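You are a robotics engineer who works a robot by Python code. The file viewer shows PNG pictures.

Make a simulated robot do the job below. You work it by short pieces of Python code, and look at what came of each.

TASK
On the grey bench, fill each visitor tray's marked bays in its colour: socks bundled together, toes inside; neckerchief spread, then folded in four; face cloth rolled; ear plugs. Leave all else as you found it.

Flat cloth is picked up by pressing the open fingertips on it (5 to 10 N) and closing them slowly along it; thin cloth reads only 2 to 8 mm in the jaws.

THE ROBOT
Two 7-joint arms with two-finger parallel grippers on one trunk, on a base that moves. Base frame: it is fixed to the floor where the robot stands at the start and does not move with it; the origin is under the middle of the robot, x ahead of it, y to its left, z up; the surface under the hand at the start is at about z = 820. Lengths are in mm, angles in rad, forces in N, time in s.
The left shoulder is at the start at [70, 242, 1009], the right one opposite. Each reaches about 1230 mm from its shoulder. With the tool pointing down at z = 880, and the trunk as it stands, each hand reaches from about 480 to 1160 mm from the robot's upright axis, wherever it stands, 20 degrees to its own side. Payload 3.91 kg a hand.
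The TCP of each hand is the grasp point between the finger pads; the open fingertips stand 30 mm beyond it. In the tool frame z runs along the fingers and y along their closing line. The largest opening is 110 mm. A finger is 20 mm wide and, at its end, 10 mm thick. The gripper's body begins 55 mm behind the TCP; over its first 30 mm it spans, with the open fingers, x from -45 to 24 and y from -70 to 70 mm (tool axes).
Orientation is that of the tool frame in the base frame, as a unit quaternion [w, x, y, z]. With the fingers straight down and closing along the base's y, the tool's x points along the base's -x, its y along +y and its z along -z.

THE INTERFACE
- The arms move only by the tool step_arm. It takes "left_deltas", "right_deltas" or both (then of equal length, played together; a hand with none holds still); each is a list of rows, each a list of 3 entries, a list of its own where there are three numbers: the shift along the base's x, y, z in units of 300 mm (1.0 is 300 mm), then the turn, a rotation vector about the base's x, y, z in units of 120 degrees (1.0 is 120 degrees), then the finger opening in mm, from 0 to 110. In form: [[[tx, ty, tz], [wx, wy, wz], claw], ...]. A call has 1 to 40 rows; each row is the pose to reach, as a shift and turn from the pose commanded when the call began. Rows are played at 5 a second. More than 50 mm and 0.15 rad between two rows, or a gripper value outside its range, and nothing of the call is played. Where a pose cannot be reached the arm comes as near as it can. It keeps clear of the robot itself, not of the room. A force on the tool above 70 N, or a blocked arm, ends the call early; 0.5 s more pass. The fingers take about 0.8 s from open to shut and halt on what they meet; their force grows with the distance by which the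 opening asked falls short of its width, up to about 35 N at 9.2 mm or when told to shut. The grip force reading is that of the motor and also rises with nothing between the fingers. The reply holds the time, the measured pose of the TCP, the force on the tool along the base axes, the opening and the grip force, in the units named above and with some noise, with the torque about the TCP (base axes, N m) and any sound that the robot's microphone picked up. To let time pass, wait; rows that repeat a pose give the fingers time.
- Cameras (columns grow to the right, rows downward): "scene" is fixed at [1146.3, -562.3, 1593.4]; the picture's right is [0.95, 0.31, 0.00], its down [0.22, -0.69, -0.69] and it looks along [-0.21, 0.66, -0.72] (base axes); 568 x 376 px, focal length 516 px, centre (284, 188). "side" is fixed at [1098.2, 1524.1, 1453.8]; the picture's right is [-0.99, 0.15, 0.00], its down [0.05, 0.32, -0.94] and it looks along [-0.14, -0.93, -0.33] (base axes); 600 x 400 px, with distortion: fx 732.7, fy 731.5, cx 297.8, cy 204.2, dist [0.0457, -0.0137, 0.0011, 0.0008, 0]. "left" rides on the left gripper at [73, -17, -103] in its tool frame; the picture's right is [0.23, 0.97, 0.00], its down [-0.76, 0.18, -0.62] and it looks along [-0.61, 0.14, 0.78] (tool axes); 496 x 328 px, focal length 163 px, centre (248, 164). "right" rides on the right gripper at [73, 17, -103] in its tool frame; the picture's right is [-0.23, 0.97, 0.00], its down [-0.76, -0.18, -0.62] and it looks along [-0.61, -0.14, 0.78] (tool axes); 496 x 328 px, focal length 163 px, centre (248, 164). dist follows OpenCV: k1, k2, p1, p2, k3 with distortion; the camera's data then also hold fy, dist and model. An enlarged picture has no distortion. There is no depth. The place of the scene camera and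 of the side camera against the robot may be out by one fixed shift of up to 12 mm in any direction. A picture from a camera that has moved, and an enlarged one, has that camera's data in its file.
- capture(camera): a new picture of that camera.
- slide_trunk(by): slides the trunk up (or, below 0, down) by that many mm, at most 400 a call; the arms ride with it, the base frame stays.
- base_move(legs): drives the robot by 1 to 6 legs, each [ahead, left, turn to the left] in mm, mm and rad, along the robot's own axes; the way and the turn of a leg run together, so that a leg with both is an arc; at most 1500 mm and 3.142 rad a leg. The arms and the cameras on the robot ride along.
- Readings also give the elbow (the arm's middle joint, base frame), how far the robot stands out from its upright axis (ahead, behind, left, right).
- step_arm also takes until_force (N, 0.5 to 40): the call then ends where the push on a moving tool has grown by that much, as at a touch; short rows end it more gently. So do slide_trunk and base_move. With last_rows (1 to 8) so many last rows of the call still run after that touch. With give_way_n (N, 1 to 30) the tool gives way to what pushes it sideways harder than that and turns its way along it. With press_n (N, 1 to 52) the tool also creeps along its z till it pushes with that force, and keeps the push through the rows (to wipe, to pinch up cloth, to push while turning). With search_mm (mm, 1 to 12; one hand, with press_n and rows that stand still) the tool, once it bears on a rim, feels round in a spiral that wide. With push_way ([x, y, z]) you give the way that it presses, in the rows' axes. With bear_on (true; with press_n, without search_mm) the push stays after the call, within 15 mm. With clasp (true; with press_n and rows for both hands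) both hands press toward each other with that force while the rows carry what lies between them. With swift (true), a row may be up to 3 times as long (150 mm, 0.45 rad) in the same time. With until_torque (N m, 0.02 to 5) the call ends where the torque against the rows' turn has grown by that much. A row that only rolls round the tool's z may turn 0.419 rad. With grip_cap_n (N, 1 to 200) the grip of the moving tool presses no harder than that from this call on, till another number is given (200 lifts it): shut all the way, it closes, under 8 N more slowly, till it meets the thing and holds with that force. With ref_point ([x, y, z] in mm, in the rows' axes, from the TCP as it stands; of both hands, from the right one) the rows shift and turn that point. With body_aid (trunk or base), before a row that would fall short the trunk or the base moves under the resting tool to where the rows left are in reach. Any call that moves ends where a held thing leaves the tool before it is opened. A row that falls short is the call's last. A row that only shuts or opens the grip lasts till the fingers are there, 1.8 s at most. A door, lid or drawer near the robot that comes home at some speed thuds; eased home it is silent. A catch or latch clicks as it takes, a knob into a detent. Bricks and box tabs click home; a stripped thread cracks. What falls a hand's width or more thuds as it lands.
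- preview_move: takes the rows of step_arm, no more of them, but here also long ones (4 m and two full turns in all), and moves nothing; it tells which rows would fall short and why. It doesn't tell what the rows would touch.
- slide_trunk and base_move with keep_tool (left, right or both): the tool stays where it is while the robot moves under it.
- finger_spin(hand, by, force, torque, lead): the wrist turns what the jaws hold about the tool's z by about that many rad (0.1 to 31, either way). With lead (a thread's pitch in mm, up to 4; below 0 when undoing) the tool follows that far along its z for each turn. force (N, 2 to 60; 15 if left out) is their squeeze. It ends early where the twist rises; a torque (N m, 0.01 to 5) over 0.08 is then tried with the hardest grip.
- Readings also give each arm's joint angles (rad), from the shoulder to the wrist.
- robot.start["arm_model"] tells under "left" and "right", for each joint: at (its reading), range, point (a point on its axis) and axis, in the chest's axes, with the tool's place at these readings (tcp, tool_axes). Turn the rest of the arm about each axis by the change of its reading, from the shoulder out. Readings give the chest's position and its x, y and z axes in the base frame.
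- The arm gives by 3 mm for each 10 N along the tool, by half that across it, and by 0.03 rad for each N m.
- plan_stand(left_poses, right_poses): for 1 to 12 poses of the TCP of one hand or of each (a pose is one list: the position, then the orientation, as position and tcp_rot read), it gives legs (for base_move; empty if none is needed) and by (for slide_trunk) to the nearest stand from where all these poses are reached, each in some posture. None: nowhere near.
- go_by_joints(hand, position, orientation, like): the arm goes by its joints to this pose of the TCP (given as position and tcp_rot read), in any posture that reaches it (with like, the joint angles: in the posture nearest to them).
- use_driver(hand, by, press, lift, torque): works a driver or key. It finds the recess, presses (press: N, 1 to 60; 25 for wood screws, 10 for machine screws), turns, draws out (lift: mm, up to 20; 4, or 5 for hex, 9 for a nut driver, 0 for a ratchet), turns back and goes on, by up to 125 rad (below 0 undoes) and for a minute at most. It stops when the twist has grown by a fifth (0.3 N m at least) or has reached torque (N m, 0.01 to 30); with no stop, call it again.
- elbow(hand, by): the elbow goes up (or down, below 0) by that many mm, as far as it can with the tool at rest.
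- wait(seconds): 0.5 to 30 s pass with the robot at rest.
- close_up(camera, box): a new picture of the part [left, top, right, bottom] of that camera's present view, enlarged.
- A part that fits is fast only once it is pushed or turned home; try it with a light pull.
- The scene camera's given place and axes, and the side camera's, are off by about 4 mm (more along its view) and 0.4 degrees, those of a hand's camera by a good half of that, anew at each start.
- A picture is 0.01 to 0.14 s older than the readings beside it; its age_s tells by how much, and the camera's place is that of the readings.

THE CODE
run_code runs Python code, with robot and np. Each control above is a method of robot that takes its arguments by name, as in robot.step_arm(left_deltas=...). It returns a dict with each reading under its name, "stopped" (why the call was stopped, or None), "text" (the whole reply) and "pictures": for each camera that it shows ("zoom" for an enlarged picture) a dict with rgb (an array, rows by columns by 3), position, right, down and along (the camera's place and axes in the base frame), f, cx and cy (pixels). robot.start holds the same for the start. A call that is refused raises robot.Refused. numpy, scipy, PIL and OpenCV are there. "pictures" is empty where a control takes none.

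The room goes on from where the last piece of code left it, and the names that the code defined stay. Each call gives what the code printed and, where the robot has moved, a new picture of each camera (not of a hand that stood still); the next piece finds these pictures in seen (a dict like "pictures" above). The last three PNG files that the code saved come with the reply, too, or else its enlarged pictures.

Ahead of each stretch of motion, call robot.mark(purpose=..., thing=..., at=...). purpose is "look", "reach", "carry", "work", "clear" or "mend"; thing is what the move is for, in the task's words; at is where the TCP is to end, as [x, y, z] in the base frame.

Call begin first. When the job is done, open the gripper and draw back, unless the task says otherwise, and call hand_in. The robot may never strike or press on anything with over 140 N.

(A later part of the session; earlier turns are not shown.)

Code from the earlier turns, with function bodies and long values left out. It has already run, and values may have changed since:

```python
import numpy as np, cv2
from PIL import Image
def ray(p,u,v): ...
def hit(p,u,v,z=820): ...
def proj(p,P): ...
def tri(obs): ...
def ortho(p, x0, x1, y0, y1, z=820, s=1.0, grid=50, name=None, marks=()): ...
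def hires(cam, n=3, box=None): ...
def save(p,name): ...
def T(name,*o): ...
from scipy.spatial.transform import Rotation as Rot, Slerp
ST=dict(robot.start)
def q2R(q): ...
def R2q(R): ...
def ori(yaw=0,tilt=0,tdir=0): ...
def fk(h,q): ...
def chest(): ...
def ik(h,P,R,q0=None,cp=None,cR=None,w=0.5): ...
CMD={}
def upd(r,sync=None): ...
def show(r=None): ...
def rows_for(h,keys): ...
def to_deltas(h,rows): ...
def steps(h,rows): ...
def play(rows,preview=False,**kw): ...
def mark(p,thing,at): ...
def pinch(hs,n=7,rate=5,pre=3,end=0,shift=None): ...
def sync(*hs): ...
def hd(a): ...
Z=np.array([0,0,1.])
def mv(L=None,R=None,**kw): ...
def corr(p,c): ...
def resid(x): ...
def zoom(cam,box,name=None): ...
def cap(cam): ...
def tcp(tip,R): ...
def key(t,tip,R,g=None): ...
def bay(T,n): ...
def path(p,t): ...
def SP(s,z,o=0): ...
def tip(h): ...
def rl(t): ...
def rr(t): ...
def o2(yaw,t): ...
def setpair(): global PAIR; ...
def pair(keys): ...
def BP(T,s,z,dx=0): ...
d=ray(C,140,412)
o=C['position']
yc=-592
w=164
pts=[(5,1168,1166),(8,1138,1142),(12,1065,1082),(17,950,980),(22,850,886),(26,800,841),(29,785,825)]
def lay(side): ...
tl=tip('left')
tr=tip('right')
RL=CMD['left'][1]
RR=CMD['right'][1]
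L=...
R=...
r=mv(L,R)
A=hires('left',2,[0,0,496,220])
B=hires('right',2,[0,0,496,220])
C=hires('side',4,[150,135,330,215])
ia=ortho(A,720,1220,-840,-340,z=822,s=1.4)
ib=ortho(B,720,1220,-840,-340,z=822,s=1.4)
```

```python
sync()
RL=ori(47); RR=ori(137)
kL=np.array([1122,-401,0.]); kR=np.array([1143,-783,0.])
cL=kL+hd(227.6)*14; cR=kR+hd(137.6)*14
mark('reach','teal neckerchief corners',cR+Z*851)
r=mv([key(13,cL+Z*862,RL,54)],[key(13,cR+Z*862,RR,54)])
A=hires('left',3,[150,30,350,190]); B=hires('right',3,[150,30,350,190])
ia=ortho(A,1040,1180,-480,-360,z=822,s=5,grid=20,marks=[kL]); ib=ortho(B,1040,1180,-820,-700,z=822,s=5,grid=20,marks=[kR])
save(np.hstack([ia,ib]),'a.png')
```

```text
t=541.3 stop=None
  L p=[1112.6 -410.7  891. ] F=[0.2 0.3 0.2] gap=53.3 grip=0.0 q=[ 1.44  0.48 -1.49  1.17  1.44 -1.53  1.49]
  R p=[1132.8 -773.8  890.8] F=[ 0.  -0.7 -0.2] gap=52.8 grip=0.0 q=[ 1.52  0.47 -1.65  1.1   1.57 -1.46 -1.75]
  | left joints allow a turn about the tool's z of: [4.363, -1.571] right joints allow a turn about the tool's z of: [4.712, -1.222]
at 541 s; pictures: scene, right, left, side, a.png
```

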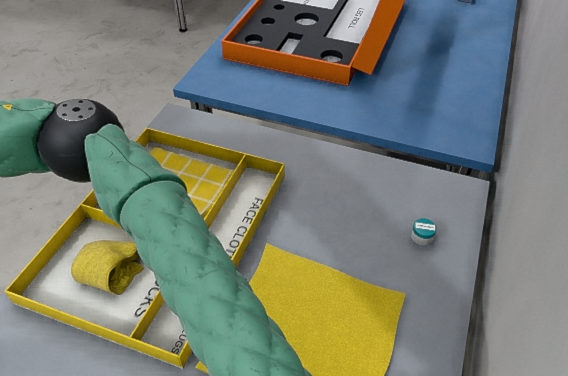

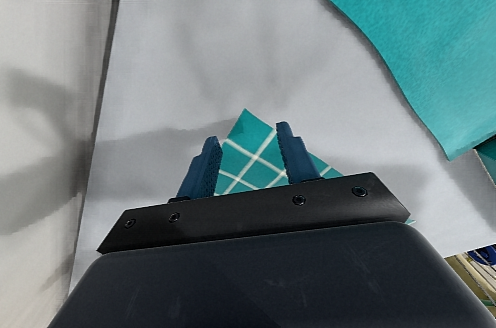

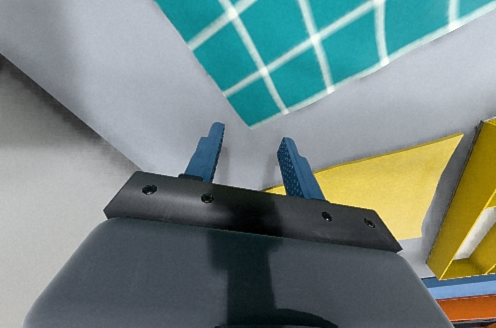

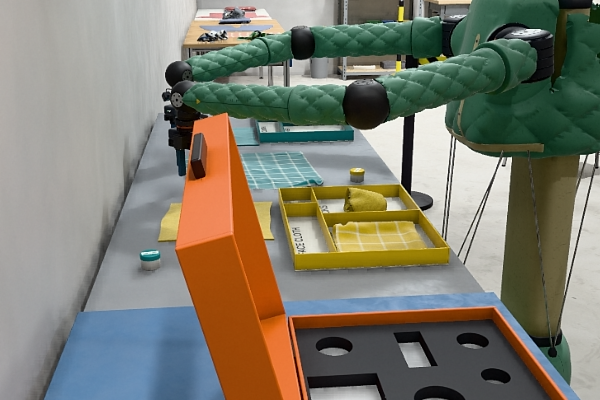

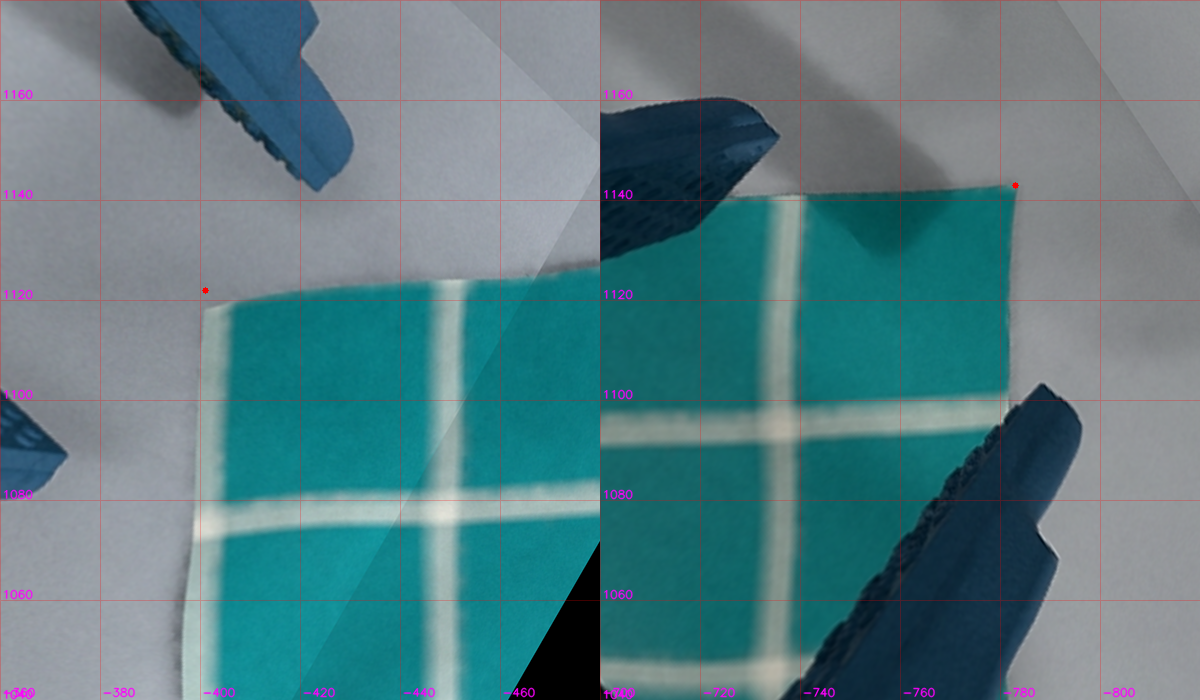

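```python
import inspect
show()
pL=hires('left',3); pR=hires('right',3)
cL=np.array([1118.5,-401,820]); cR=np.array([1143,-783,820])
a=ortho(pL,1030,1200,-490,-320,z=822,s=3.5,grid=20,marks=[cL,tip('left')])
b=ortho(pR,1050,1220,-860,-690,z=822,s=3.5,grid=20,marks=[cR,tip('right')])
Image.fromarray(np.hstack([a,b])).save('a.png')
pS=hires('side',4,[130,130,480,330])
Image.fromarray(pS['rgb']).save('b.png')
Image.fromarray(np.hstack([cv2.resize(pL['rgb'],None,fx=.5,fy=.5,interpolation=cv2.INTER_AREA),cv2.resize(pR['rgb'],None,fx=.5,fy=.5,interpolation=cv2.INTER_AREA)])).save('c.png')
```

```text
t=541.3 stop=None
  L p=[1112.6 -410.7  891. ] F=[0.2 0.3 0.2] gap=53.3 grip=0.0 q=[ 1.44  0.48 -1.49  1.17  1.44 -1.53  1.49]
  R p=[1132.8 -773.8  890.8] F=[ 0.  -0.7 -0.2] gap=52.8 grip=0.0 q=[ 1.52  0.47 -1.65  1.1   1.57 -1.46 -1.75]
at 541 s; pictures: a.png, b.png, c.png
```

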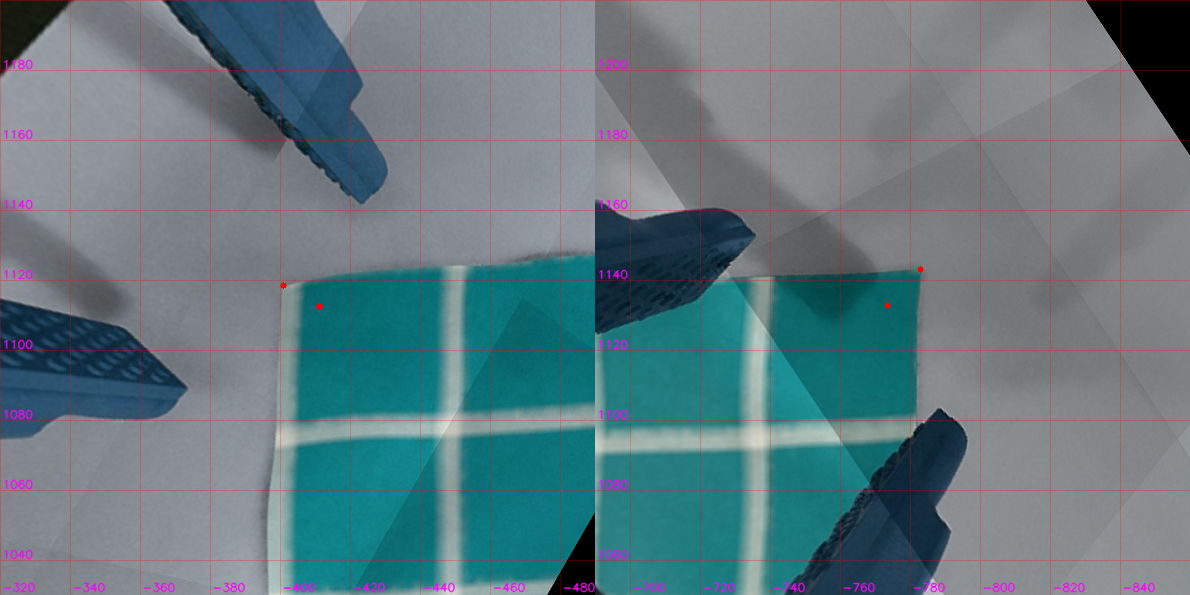

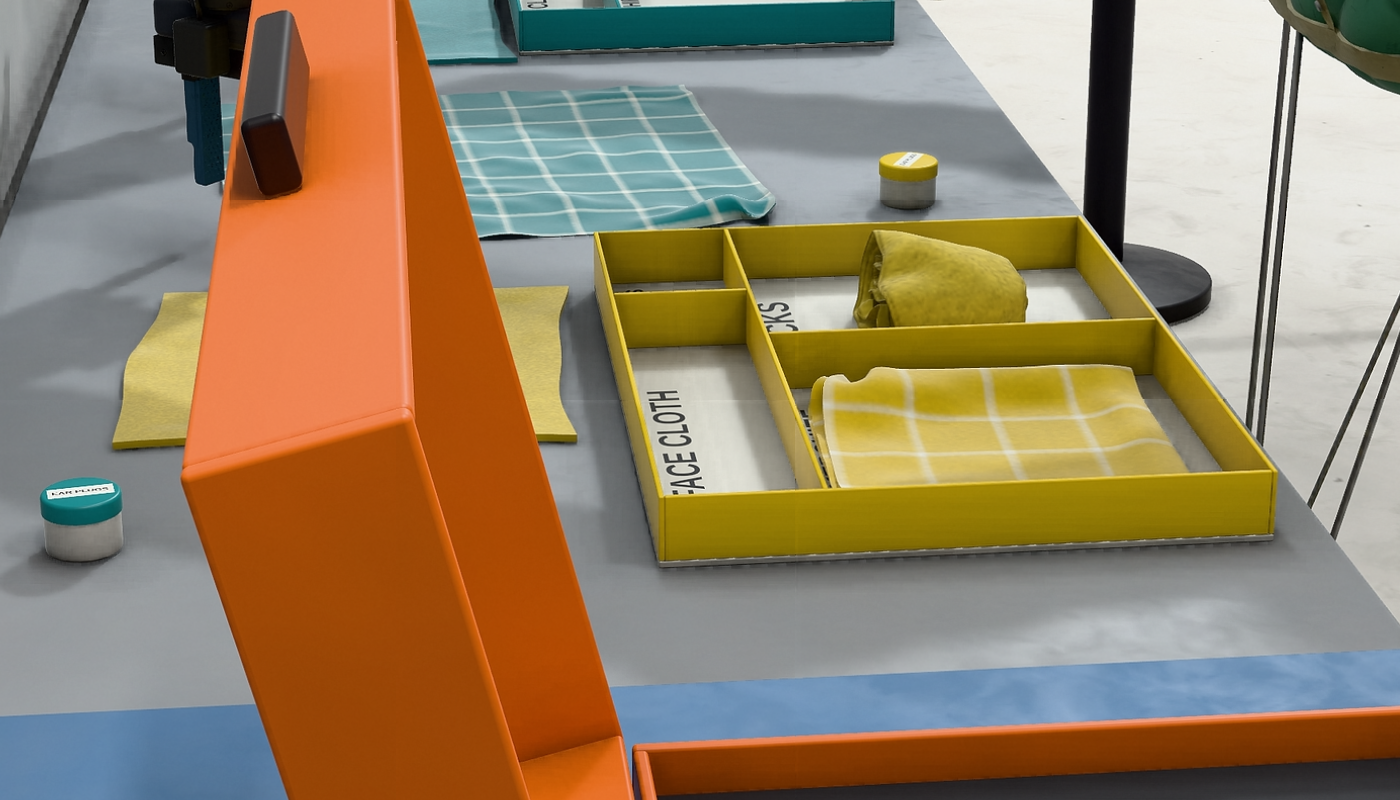

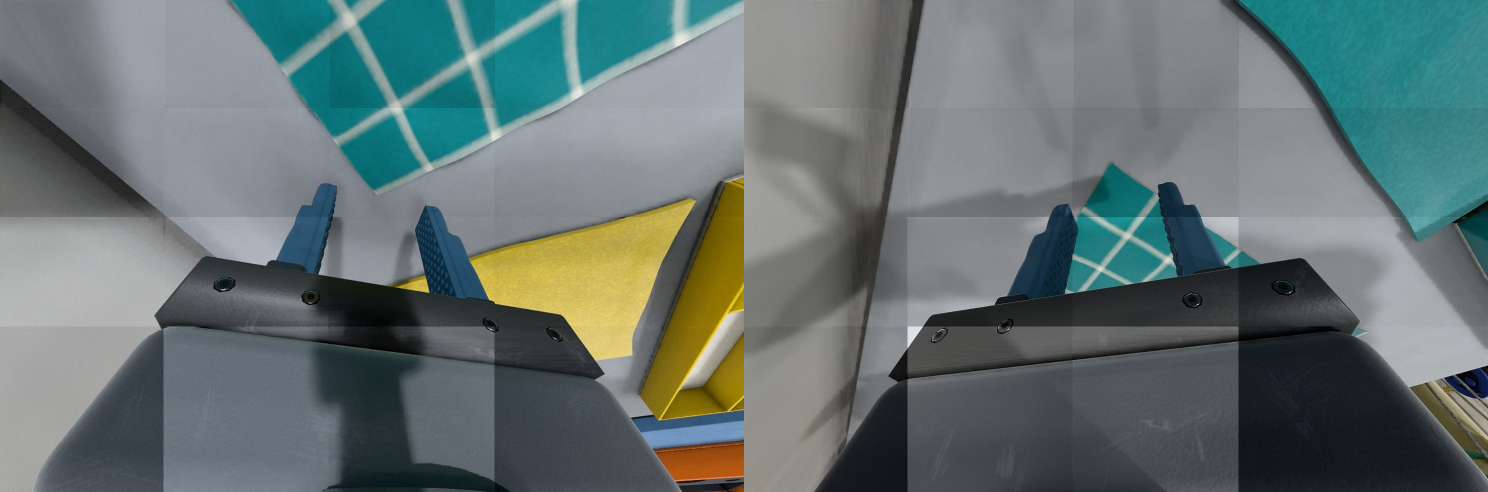

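```python
gL=cL+14*hd(227.6); gR=cR+14*hd(137.6); gL[2]=gR[2]=822
RL=ori(47.6); RR=ori(137.6)
mark('reach','teal neckerchief far corners',tcp(gL,RL))
mv(L=[key(2,gL+Z*12,RL,54),key(4,gL,RL,54)],R=[key(2,gR+Z*12,RR,54),key(4,gR,RR,54)])
r=pinch(['left','right'],n=5,rate=6,pre=2,shift={'left':hd(227.6)*1.0,'right':hd(137.6)*1.0})
```

```text
t=542.5 stop=None
  L p=[1109.2 -410.9  851.5] F=[0.8 0.  2.3] gap=53.3 grip=0.1 q=[ 1.4   0.48 -1.49  1.16  1.42 -1.5   1.5 ]
  R p=[1133.3 -773.7  851.2] F=[-0.2 -0.1  0. ] gap=52.8 grip=0.2 q=[ 1.48  0.46 -1.65  1.08  1.55 -1.42 -1.77]
  | left joints allow a turn about the tool's z of: [4.363, -1.571] right joints allow a turn about the tool's z of: [4.712, -1.047]
t=546.3 stop=None
  L p=[1108.7 -411.7  851.5] F=[ 0.2 -0.5  3.6] gap=2.2 grip=24.6 q=[ 1.39  0.48 -1.49  1.16  1.42 -1.5   1.51]
  R p=[1132.9 -772.7  849.7] F=[2.3 0.5 4.8] gap=1.7 grip=29.3 q=[ 1.47  0.46 -1.64  1.08  1.54 -1.42 -1.76]
  | left joints allow a turn about the tool's z of: [4.363, -1.571] right joints allow a turn about the tool's z of: [4.712, -1.047]
at 546 s; pictures: scene, right, left, side
```

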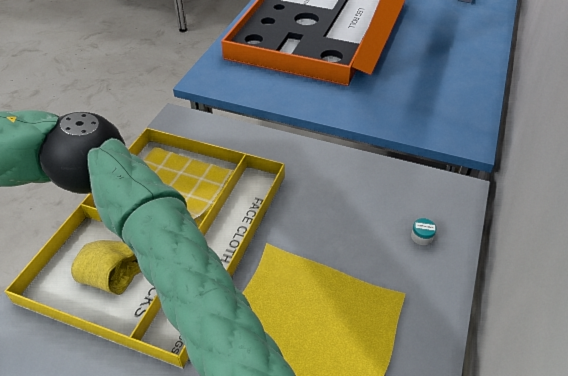

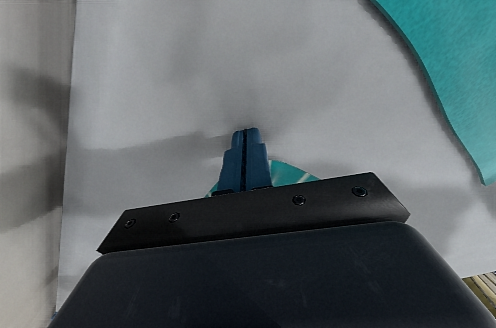

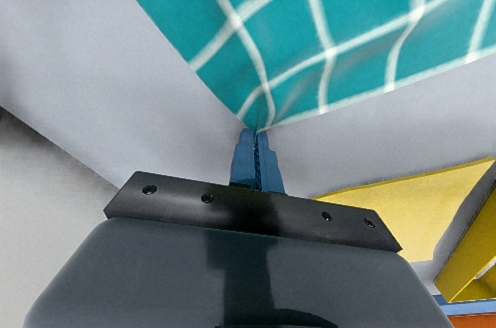

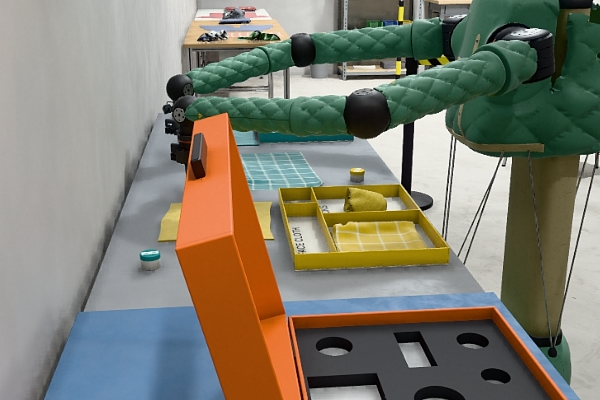

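```python
pS=hires('side',6,[300,150,400,210]); Image.fromarray(pS['rgb']).save('a.png')
def body_pts(h,P,R):
    pts=[]
    for z in(-55,-85):
        for x in np.linspace(-45,24,8):
            for y in np.linspace(-70,70,15): pts.append((x,y,z))
    cy=-17 if h=='left' else 17
    for d in np.random.RandomState(0).randn(200,3):
        pts.append(np.array([73,cy,-103])+32*d/np.linalg.norm(d))
    return P+R.apply(np.array(pts))
sL,sR=tip('left').copy(),tip('right').copy()
eL=np.array([758.,-408,838]); eR=np.array([776.,-769,838])
for lean in(30,35,40,45):
    R=Rot.from_euler('y',-lean,degrees=True)*RL
    pts=body_pts('left',tcp(eL,R),R)
    d=np.hypot(pts[:,0]-640,pts[:,1]+440)-22; dz=pts[:,2]-859
    print(lean,R.as_matrix()[:,2].round(2),np.hypot(np.maximum(d,0),np.maximum(dz,0)).min().round(1),pts[:,2].min().round(1))
def foldkeys(s,e,R0,lean,inw):
    K=[]
    for t,f,z,l,i in[(2,.02,12,0,.3),(5,.12,45,.08,.8),(12,.42,138,.35,1),(14,.52,150,.45,1),(16,.62,135,.55,1),(22,.87,62,.87,.8),(25,.96,32,.97,.4),(28,1,e[2]-821,1,0)]:
        p=s+(e-s)*f+inw*i; p[2]=821+z
        K.append(key(t,p,Rot.from_euler('y',-lean*l,degrees=True)*R0,0))
    return K
KL=foldkeys(sL,eL,RL,38,np.array([0,-5.,0])); KR=foldkeys(sR,eR,RR,40,np.array([0,5.,0]))
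r=mv(L=KL,R=KR,preview=True)
```

```text
30 [ 0.5   0.   -0.87] 43.1 877.7
35 [ 0.57  0.   -0.82] 36.4 868.7
40 [ 0.64  0.   -0.77] 26.8 859.5
45 [ 0.71  0.   -0.71] 17.1 850.1
left rows 28 max step 21.8 0.038
right rows 28 max step 22.1 0.04
every row is in reach
at 546 s; pictures: scene, side, a.png
```

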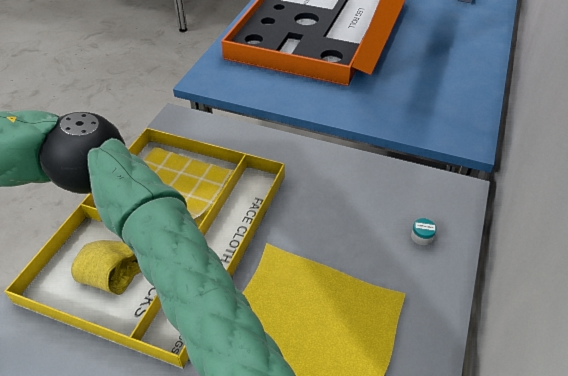

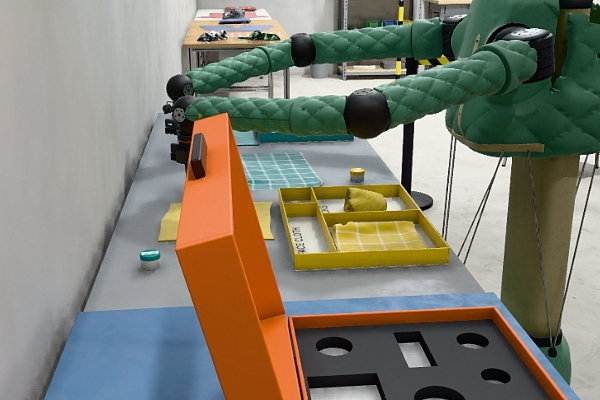

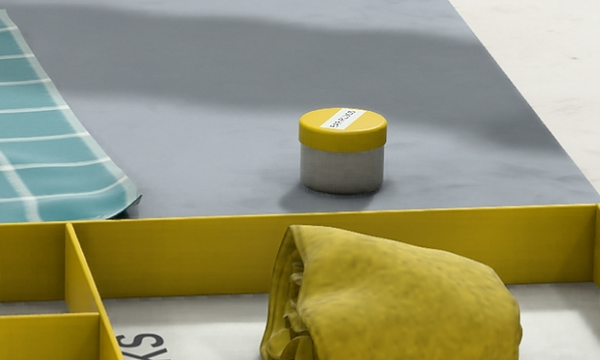

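```python
print(hit(pS,342,194,820.3),hit(pS,343,120,858))
mark('work','teal neckerchief first fold',KL[-1][1])
r=mv(L=KL,R=KR)
pL=hires('left',3); pR=hires('right',3)
a=ortho(pL,690,980,-620,-350,z=823,s=2.2,grid=20,marks=[tip('left')])
b=ortho(pR,690,980,-830,-560,z=823,s=2.2,grid=20,marks=[tip('right')])
Image.fromarray(np.hstack([a,b])).save('a.png')
pS=hires('side',6,[210,120,380,210]); Image.fromarray(pS['rgb']).save('b.png')
Image.fromarray(np.hstack([cv2.resize(pL['rgb'],None,fx=.5,fy=.5,interpolation=cv2.INTER_AREA),cv2.resize(pR['rgb'],None,fx=.5,fy=.5,interpolation=cv2.INTER_AREA)])).save('c.png')
```

```text
[ 645.15 -427.43  820.3 ] [ 646.43 -424.09  858.  ]
t=552.4 stop=None
  L p=[ 739.9 -408.   860.5] F=[0.5 0.3 0.3] gap=1.9 grip=24.2 q=[ 1.24  0.97 -1.61  2.39  0.55 -1.43  2.33]
  R p=[ 756.1 -768.7  859.5] F=[0.2 0.2 0. ] gap=1.7 grip=30.2 q=[ 1.4   0.96 -1.79  2.37  0.53 -1.36 -0.8 ]
  | left joints allow a turn about the tool's z of: [5.934, -2.094] right joints allow a turn about the tool's z of: [5.411, -2.618]
at 552 s; pictures: scene, right, left, side, a.png, b.png, c.png
```

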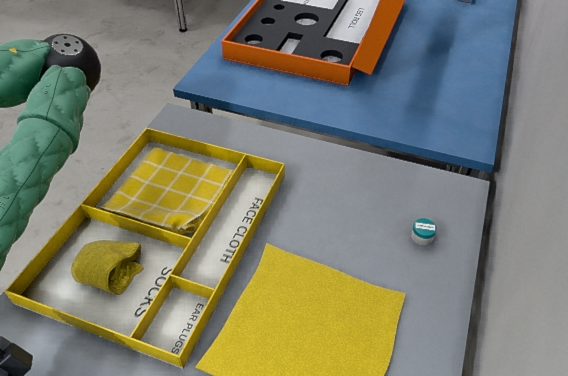

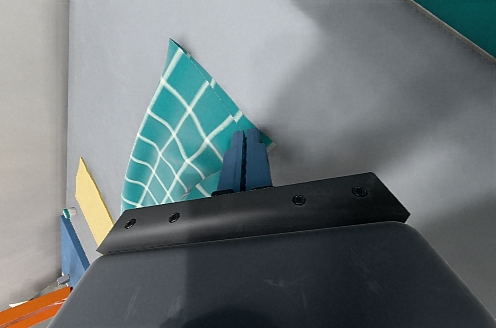

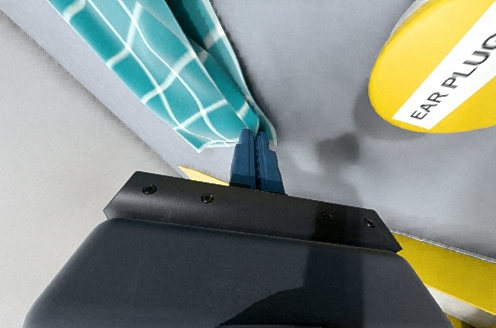

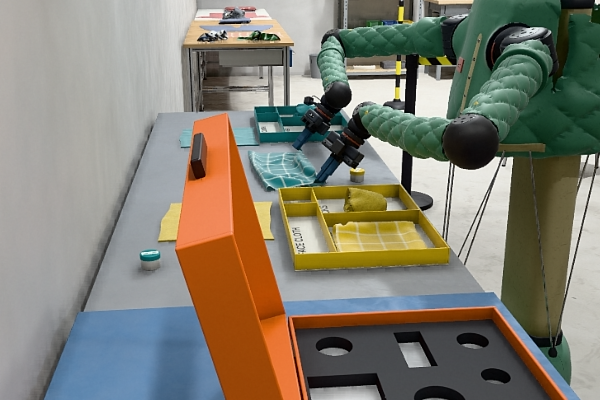

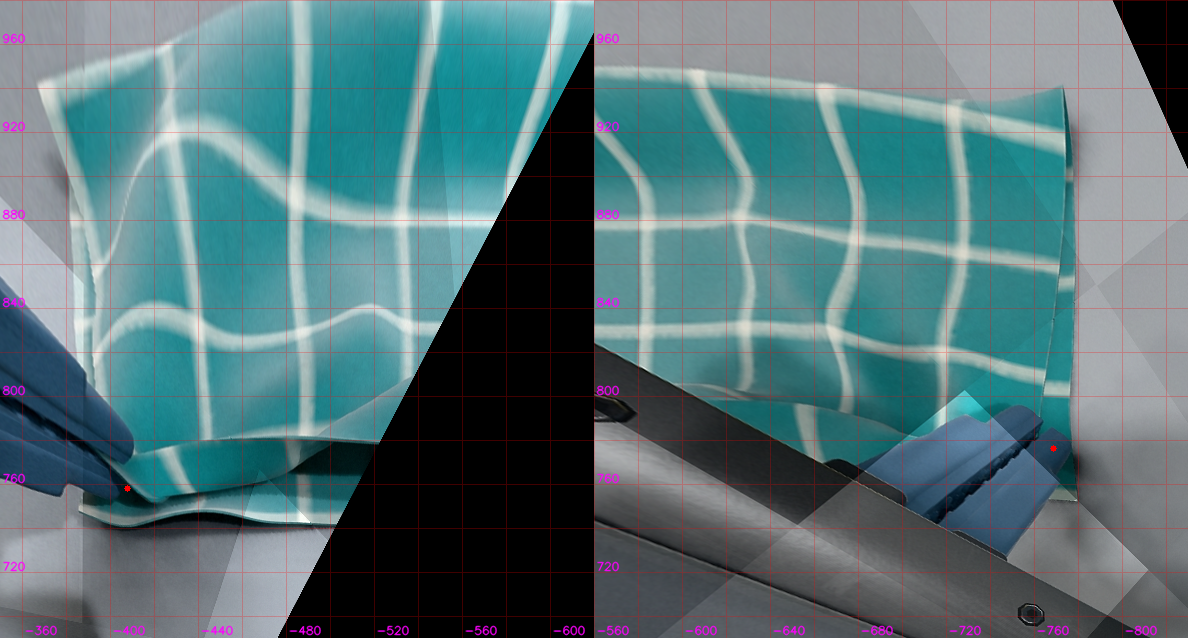

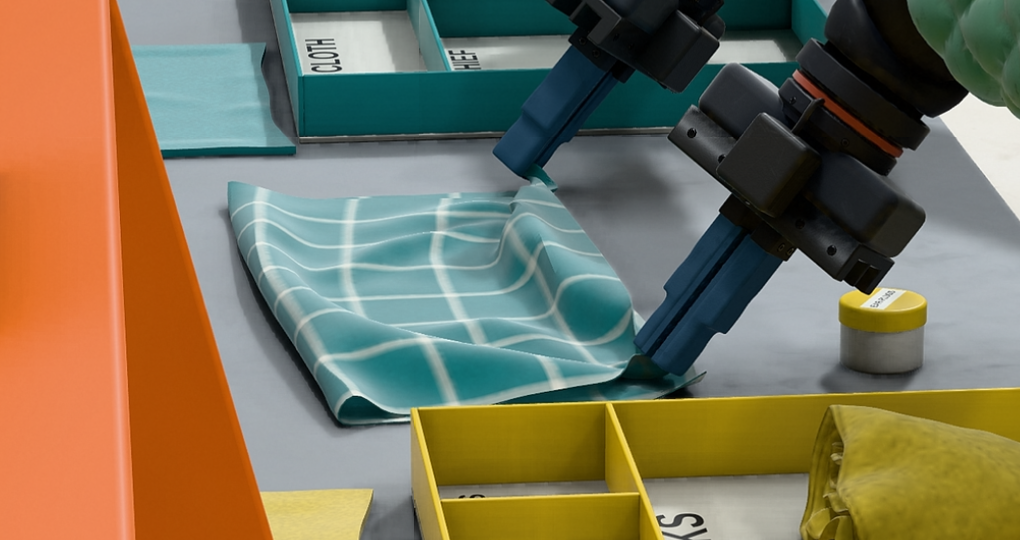

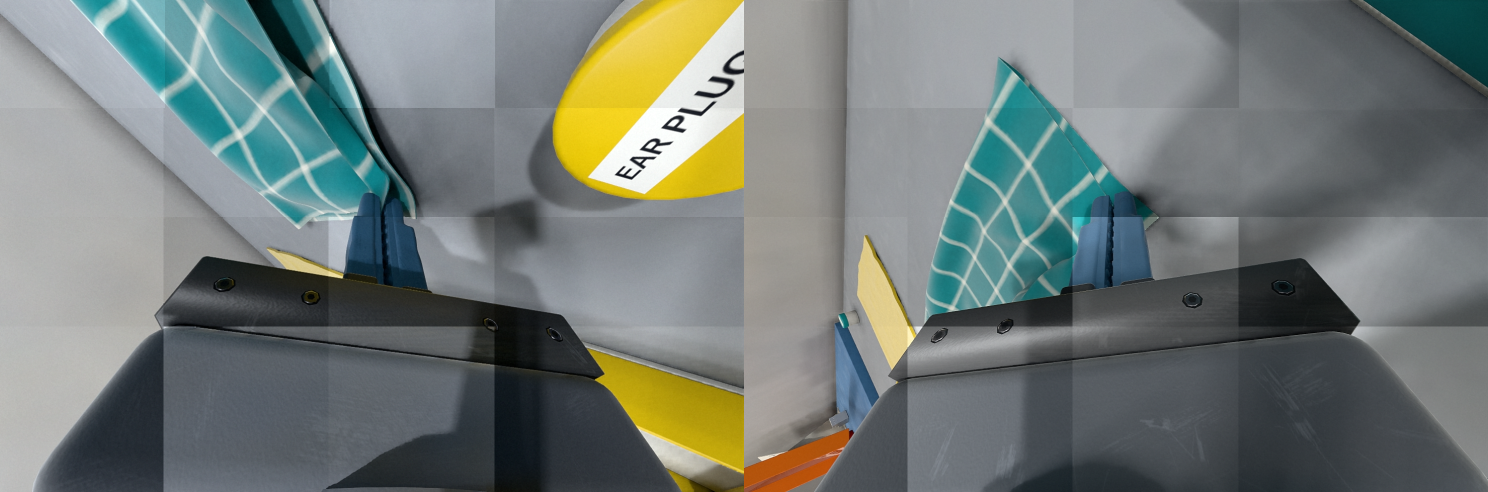

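```python
z1=zoom('left',[120,0,320,150]); Image.fromarray(cv2.resize(z1['rgb'],None,fx=2,fy=2,interpolation=cv2.INTER_CUBIC)).save('a.png')
z2=zoom('right',[110,30,310,220]); Image.fromarray(cv2.resize(z2['rgb'],None,fx=2,fy=2,interpolation=cv2.INTER_CUBIC)).save('b.png')
z3=zoom('side',[275,140,335,195]); Image.fromarray(cv2.resize(z3['rgb'],None,fx=2,fy=2,interpolation=cv2.INTER_CUBIC)).save('c.png')
print(z1['position'],z2['position'])
```

```text
[ 647.61 -477.89  923.17] [ 721.63 -832.24  967.17]
at 552 s; pictures: a.png, b.png, c.png
```

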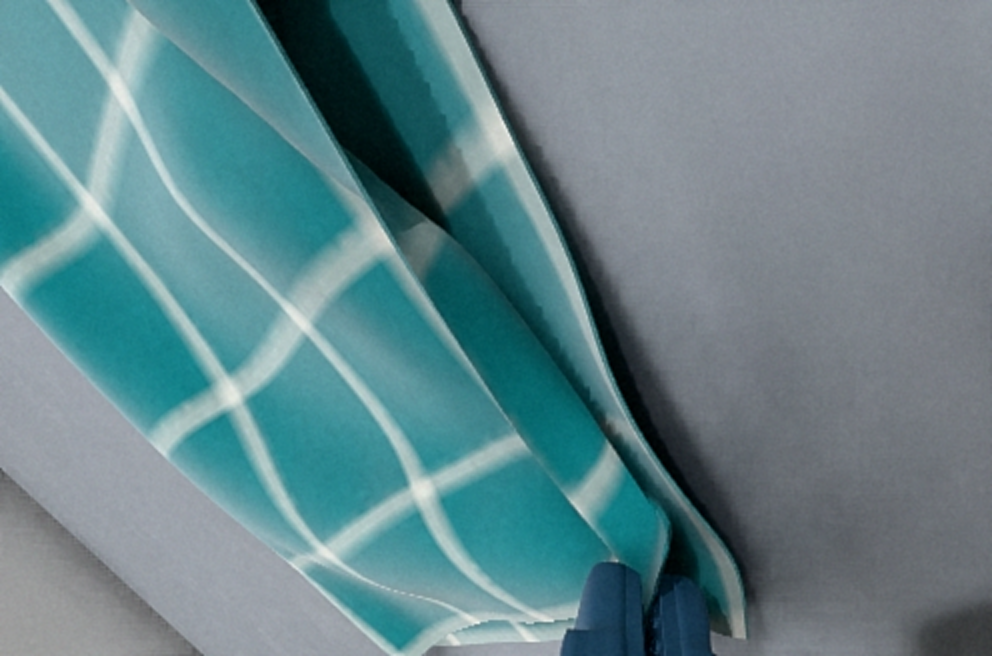

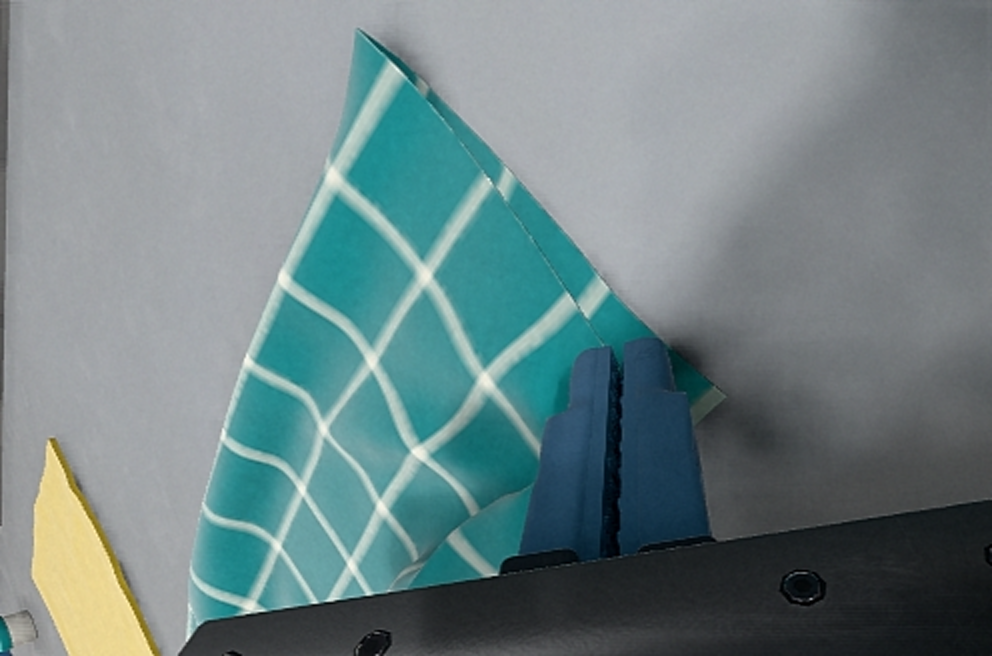

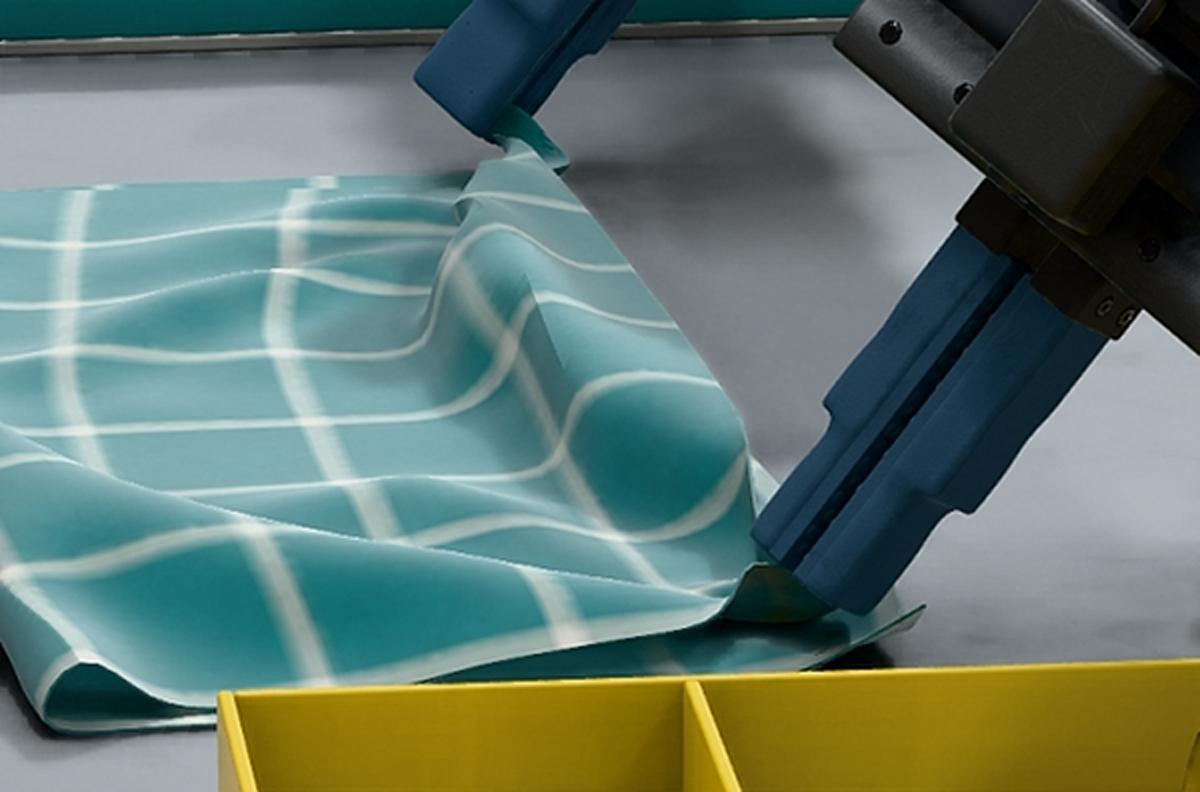

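```python
RL1=CMD['left'][1]; RR1=CMD['right'][1]
a=tip('left').copy(); b=tip('right').copy()
mark('clear','teal neckerchief',tcp(a+[-4,8,10],RL1))
r=mv(L=[key(3,a+[-3,7,2],RL1,0),key(5,a+[-4,8,6],RL1,16),key(8,a+[-4,8,12],RL1,34)],
     R=[key(3,b+[0,-6,2],RR1,0),key(5,b+[0,-7,6],RR1,16),key(8,b+[0,-7,12],RR1,34)])
z1=zoom('left',[120,0,320,150]); Image.fromarray(cv2.resize(z1['rgb'],None,fx=2,fy=2,interpolation=cv2.INTER_CUBIC)).save('a.png')
z2=zoom('right',[110,30,310,220]); Image.fromarray(cv2.resize(z2['rgb'],None,fx=2,fy=2,interpolation=cv2.INTER_CUBIC)).save('b.png')
z3=zoom('side',[240,135,335,195]); Image.fromarray(cv2.resize(z3['rgb'],None,fx=2,fy=2,interpolation=cv2.INTER_CUBIC)).save('c.png')
```

```text
t=554.3 stop=None
  L p=[ 734.9 -399.6  872. ] F=[ 0.4  0.3 -0.1] gap=34.1 grip=0.1 q=[ 1.26  0.99 -1.61  2.41  0.56 -1.42  2.33]
  R p=[ 755.8 -776.3  871.7] F=[ 0.2 -0.2  0. ] gap=34.3 grip=0.0 q=[ 1.42  0.98 -1.78  2.38  0.55 -1.36 -0.81]
  | left joints allow a turn about the tool's z of: [5.934, -2.094] right joints allow a turn about the tool's z of: [5.411, -2.618]
at 554 s; pictures: scene, right, left, side, a.png, b.png, c.png
```

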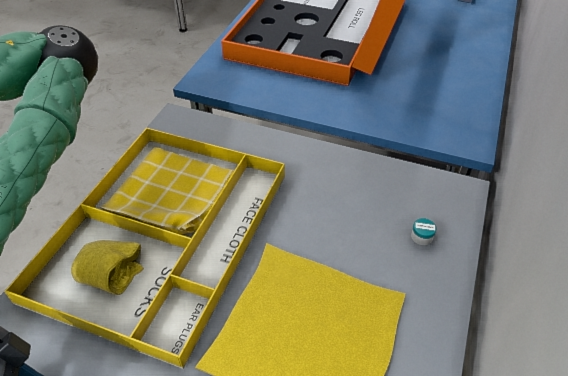

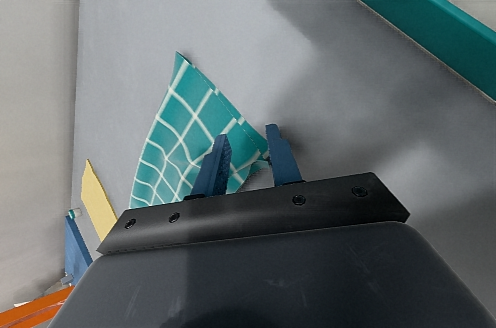

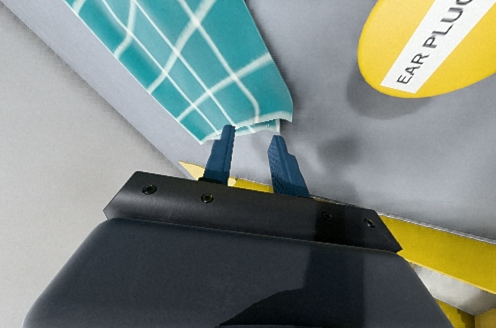

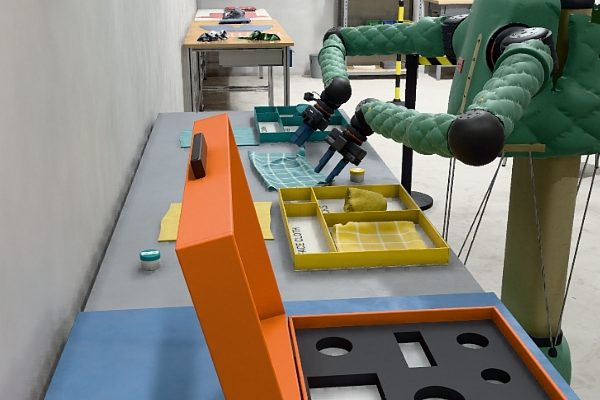

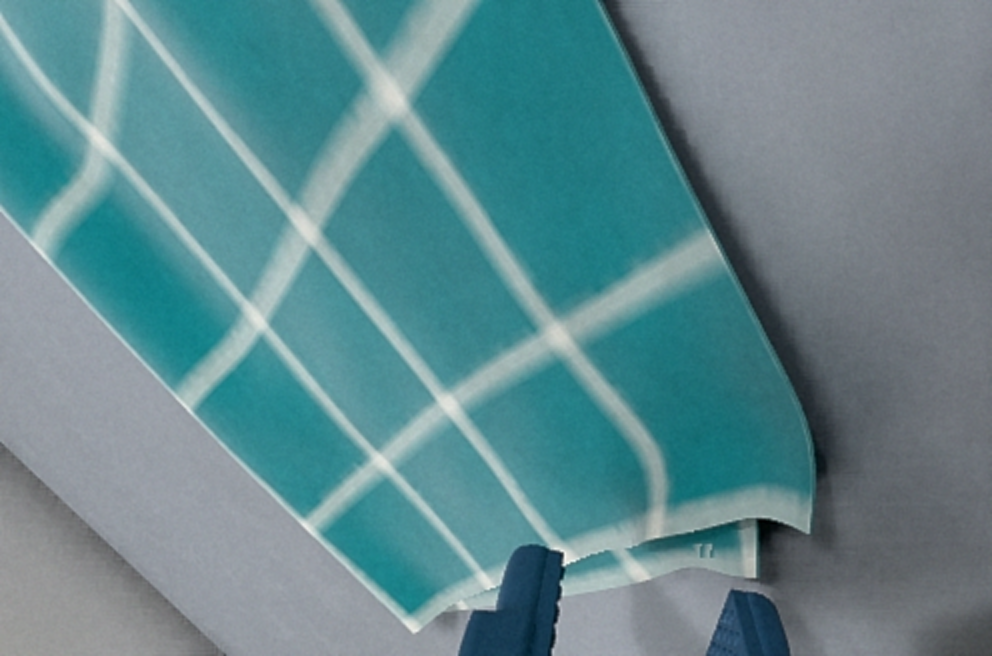

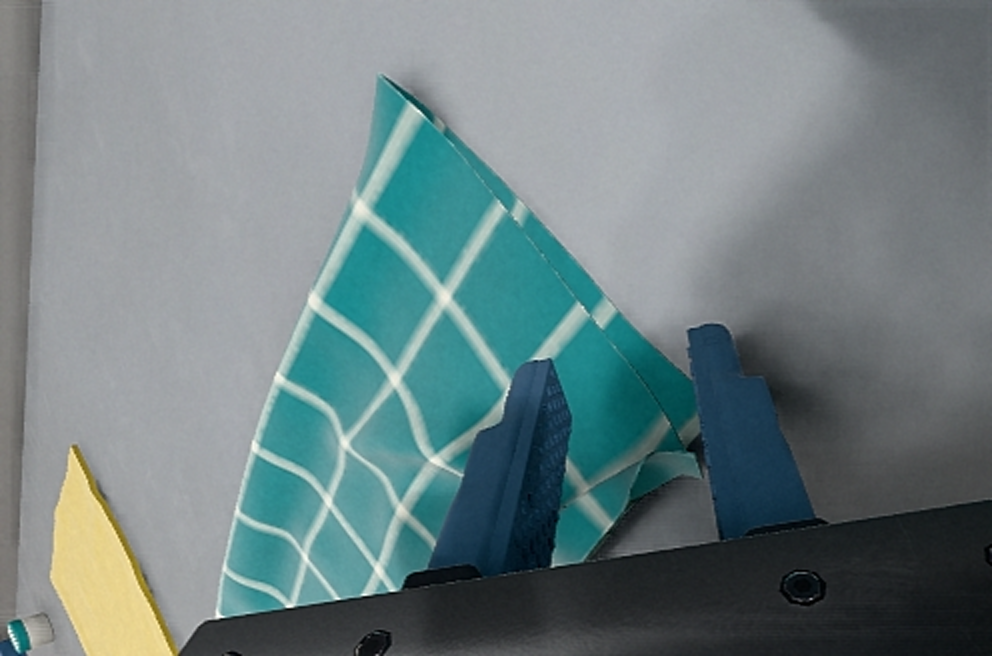

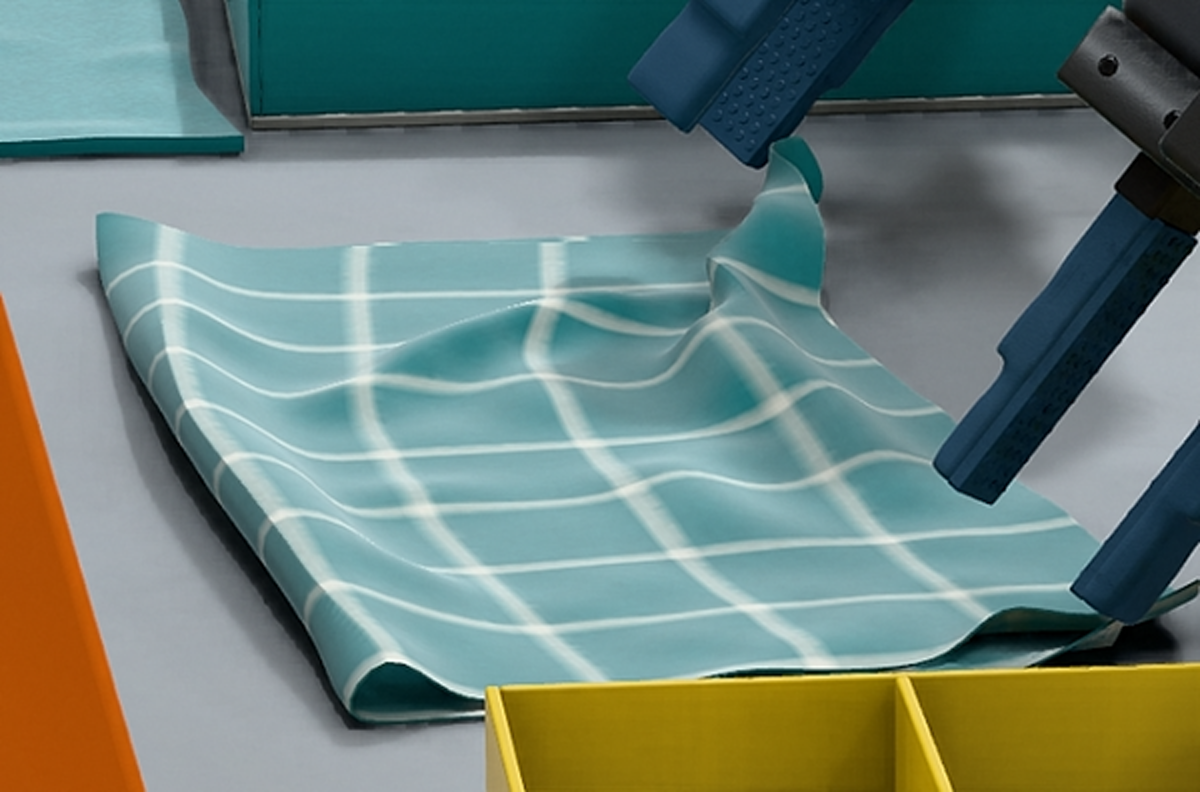

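```python
z2=zoom('right',[205,120,305,205]); Image.fromarray(cv2.resize(z2['rgb'],None,fx=2,fy=2,interpolation=cv2.INTER_CUBIC)).save('b.png')
pL=hires('left',3); pR=hires('right',3)
a=ortho(pL,690,980,-620,-350,z=824,s=2.2,grid=20,marks=[tip('left')])
b=ortho(pR,690,980,-830,-560,z=824,s=2.2,grid=20,marks=[tip('right')])
Image.fromarray(np.hstack([a,b])).save('a.png')
z3=zoom('side',[285,135,325,165]); Image.fromarray(cv2.resize(z3['rgb'],None,fx=2,fy=2,interpolation=cv2.INTER_CUBIC)).save('c.png')
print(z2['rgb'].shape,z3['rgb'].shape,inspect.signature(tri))
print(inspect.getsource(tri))
for s in(1,-1): print(tip('right')+s*17*RR1.as_matrix()[:,1])
```

```text
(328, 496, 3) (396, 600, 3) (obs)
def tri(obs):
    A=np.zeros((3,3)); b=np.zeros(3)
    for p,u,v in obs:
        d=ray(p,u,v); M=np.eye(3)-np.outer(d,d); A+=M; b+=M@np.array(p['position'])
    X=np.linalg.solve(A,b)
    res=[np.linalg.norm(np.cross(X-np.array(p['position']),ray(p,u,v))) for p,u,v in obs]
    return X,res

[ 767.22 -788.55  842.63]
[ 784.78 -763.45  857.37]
at 554 s; pictures: b.png, a.png, c.png
```

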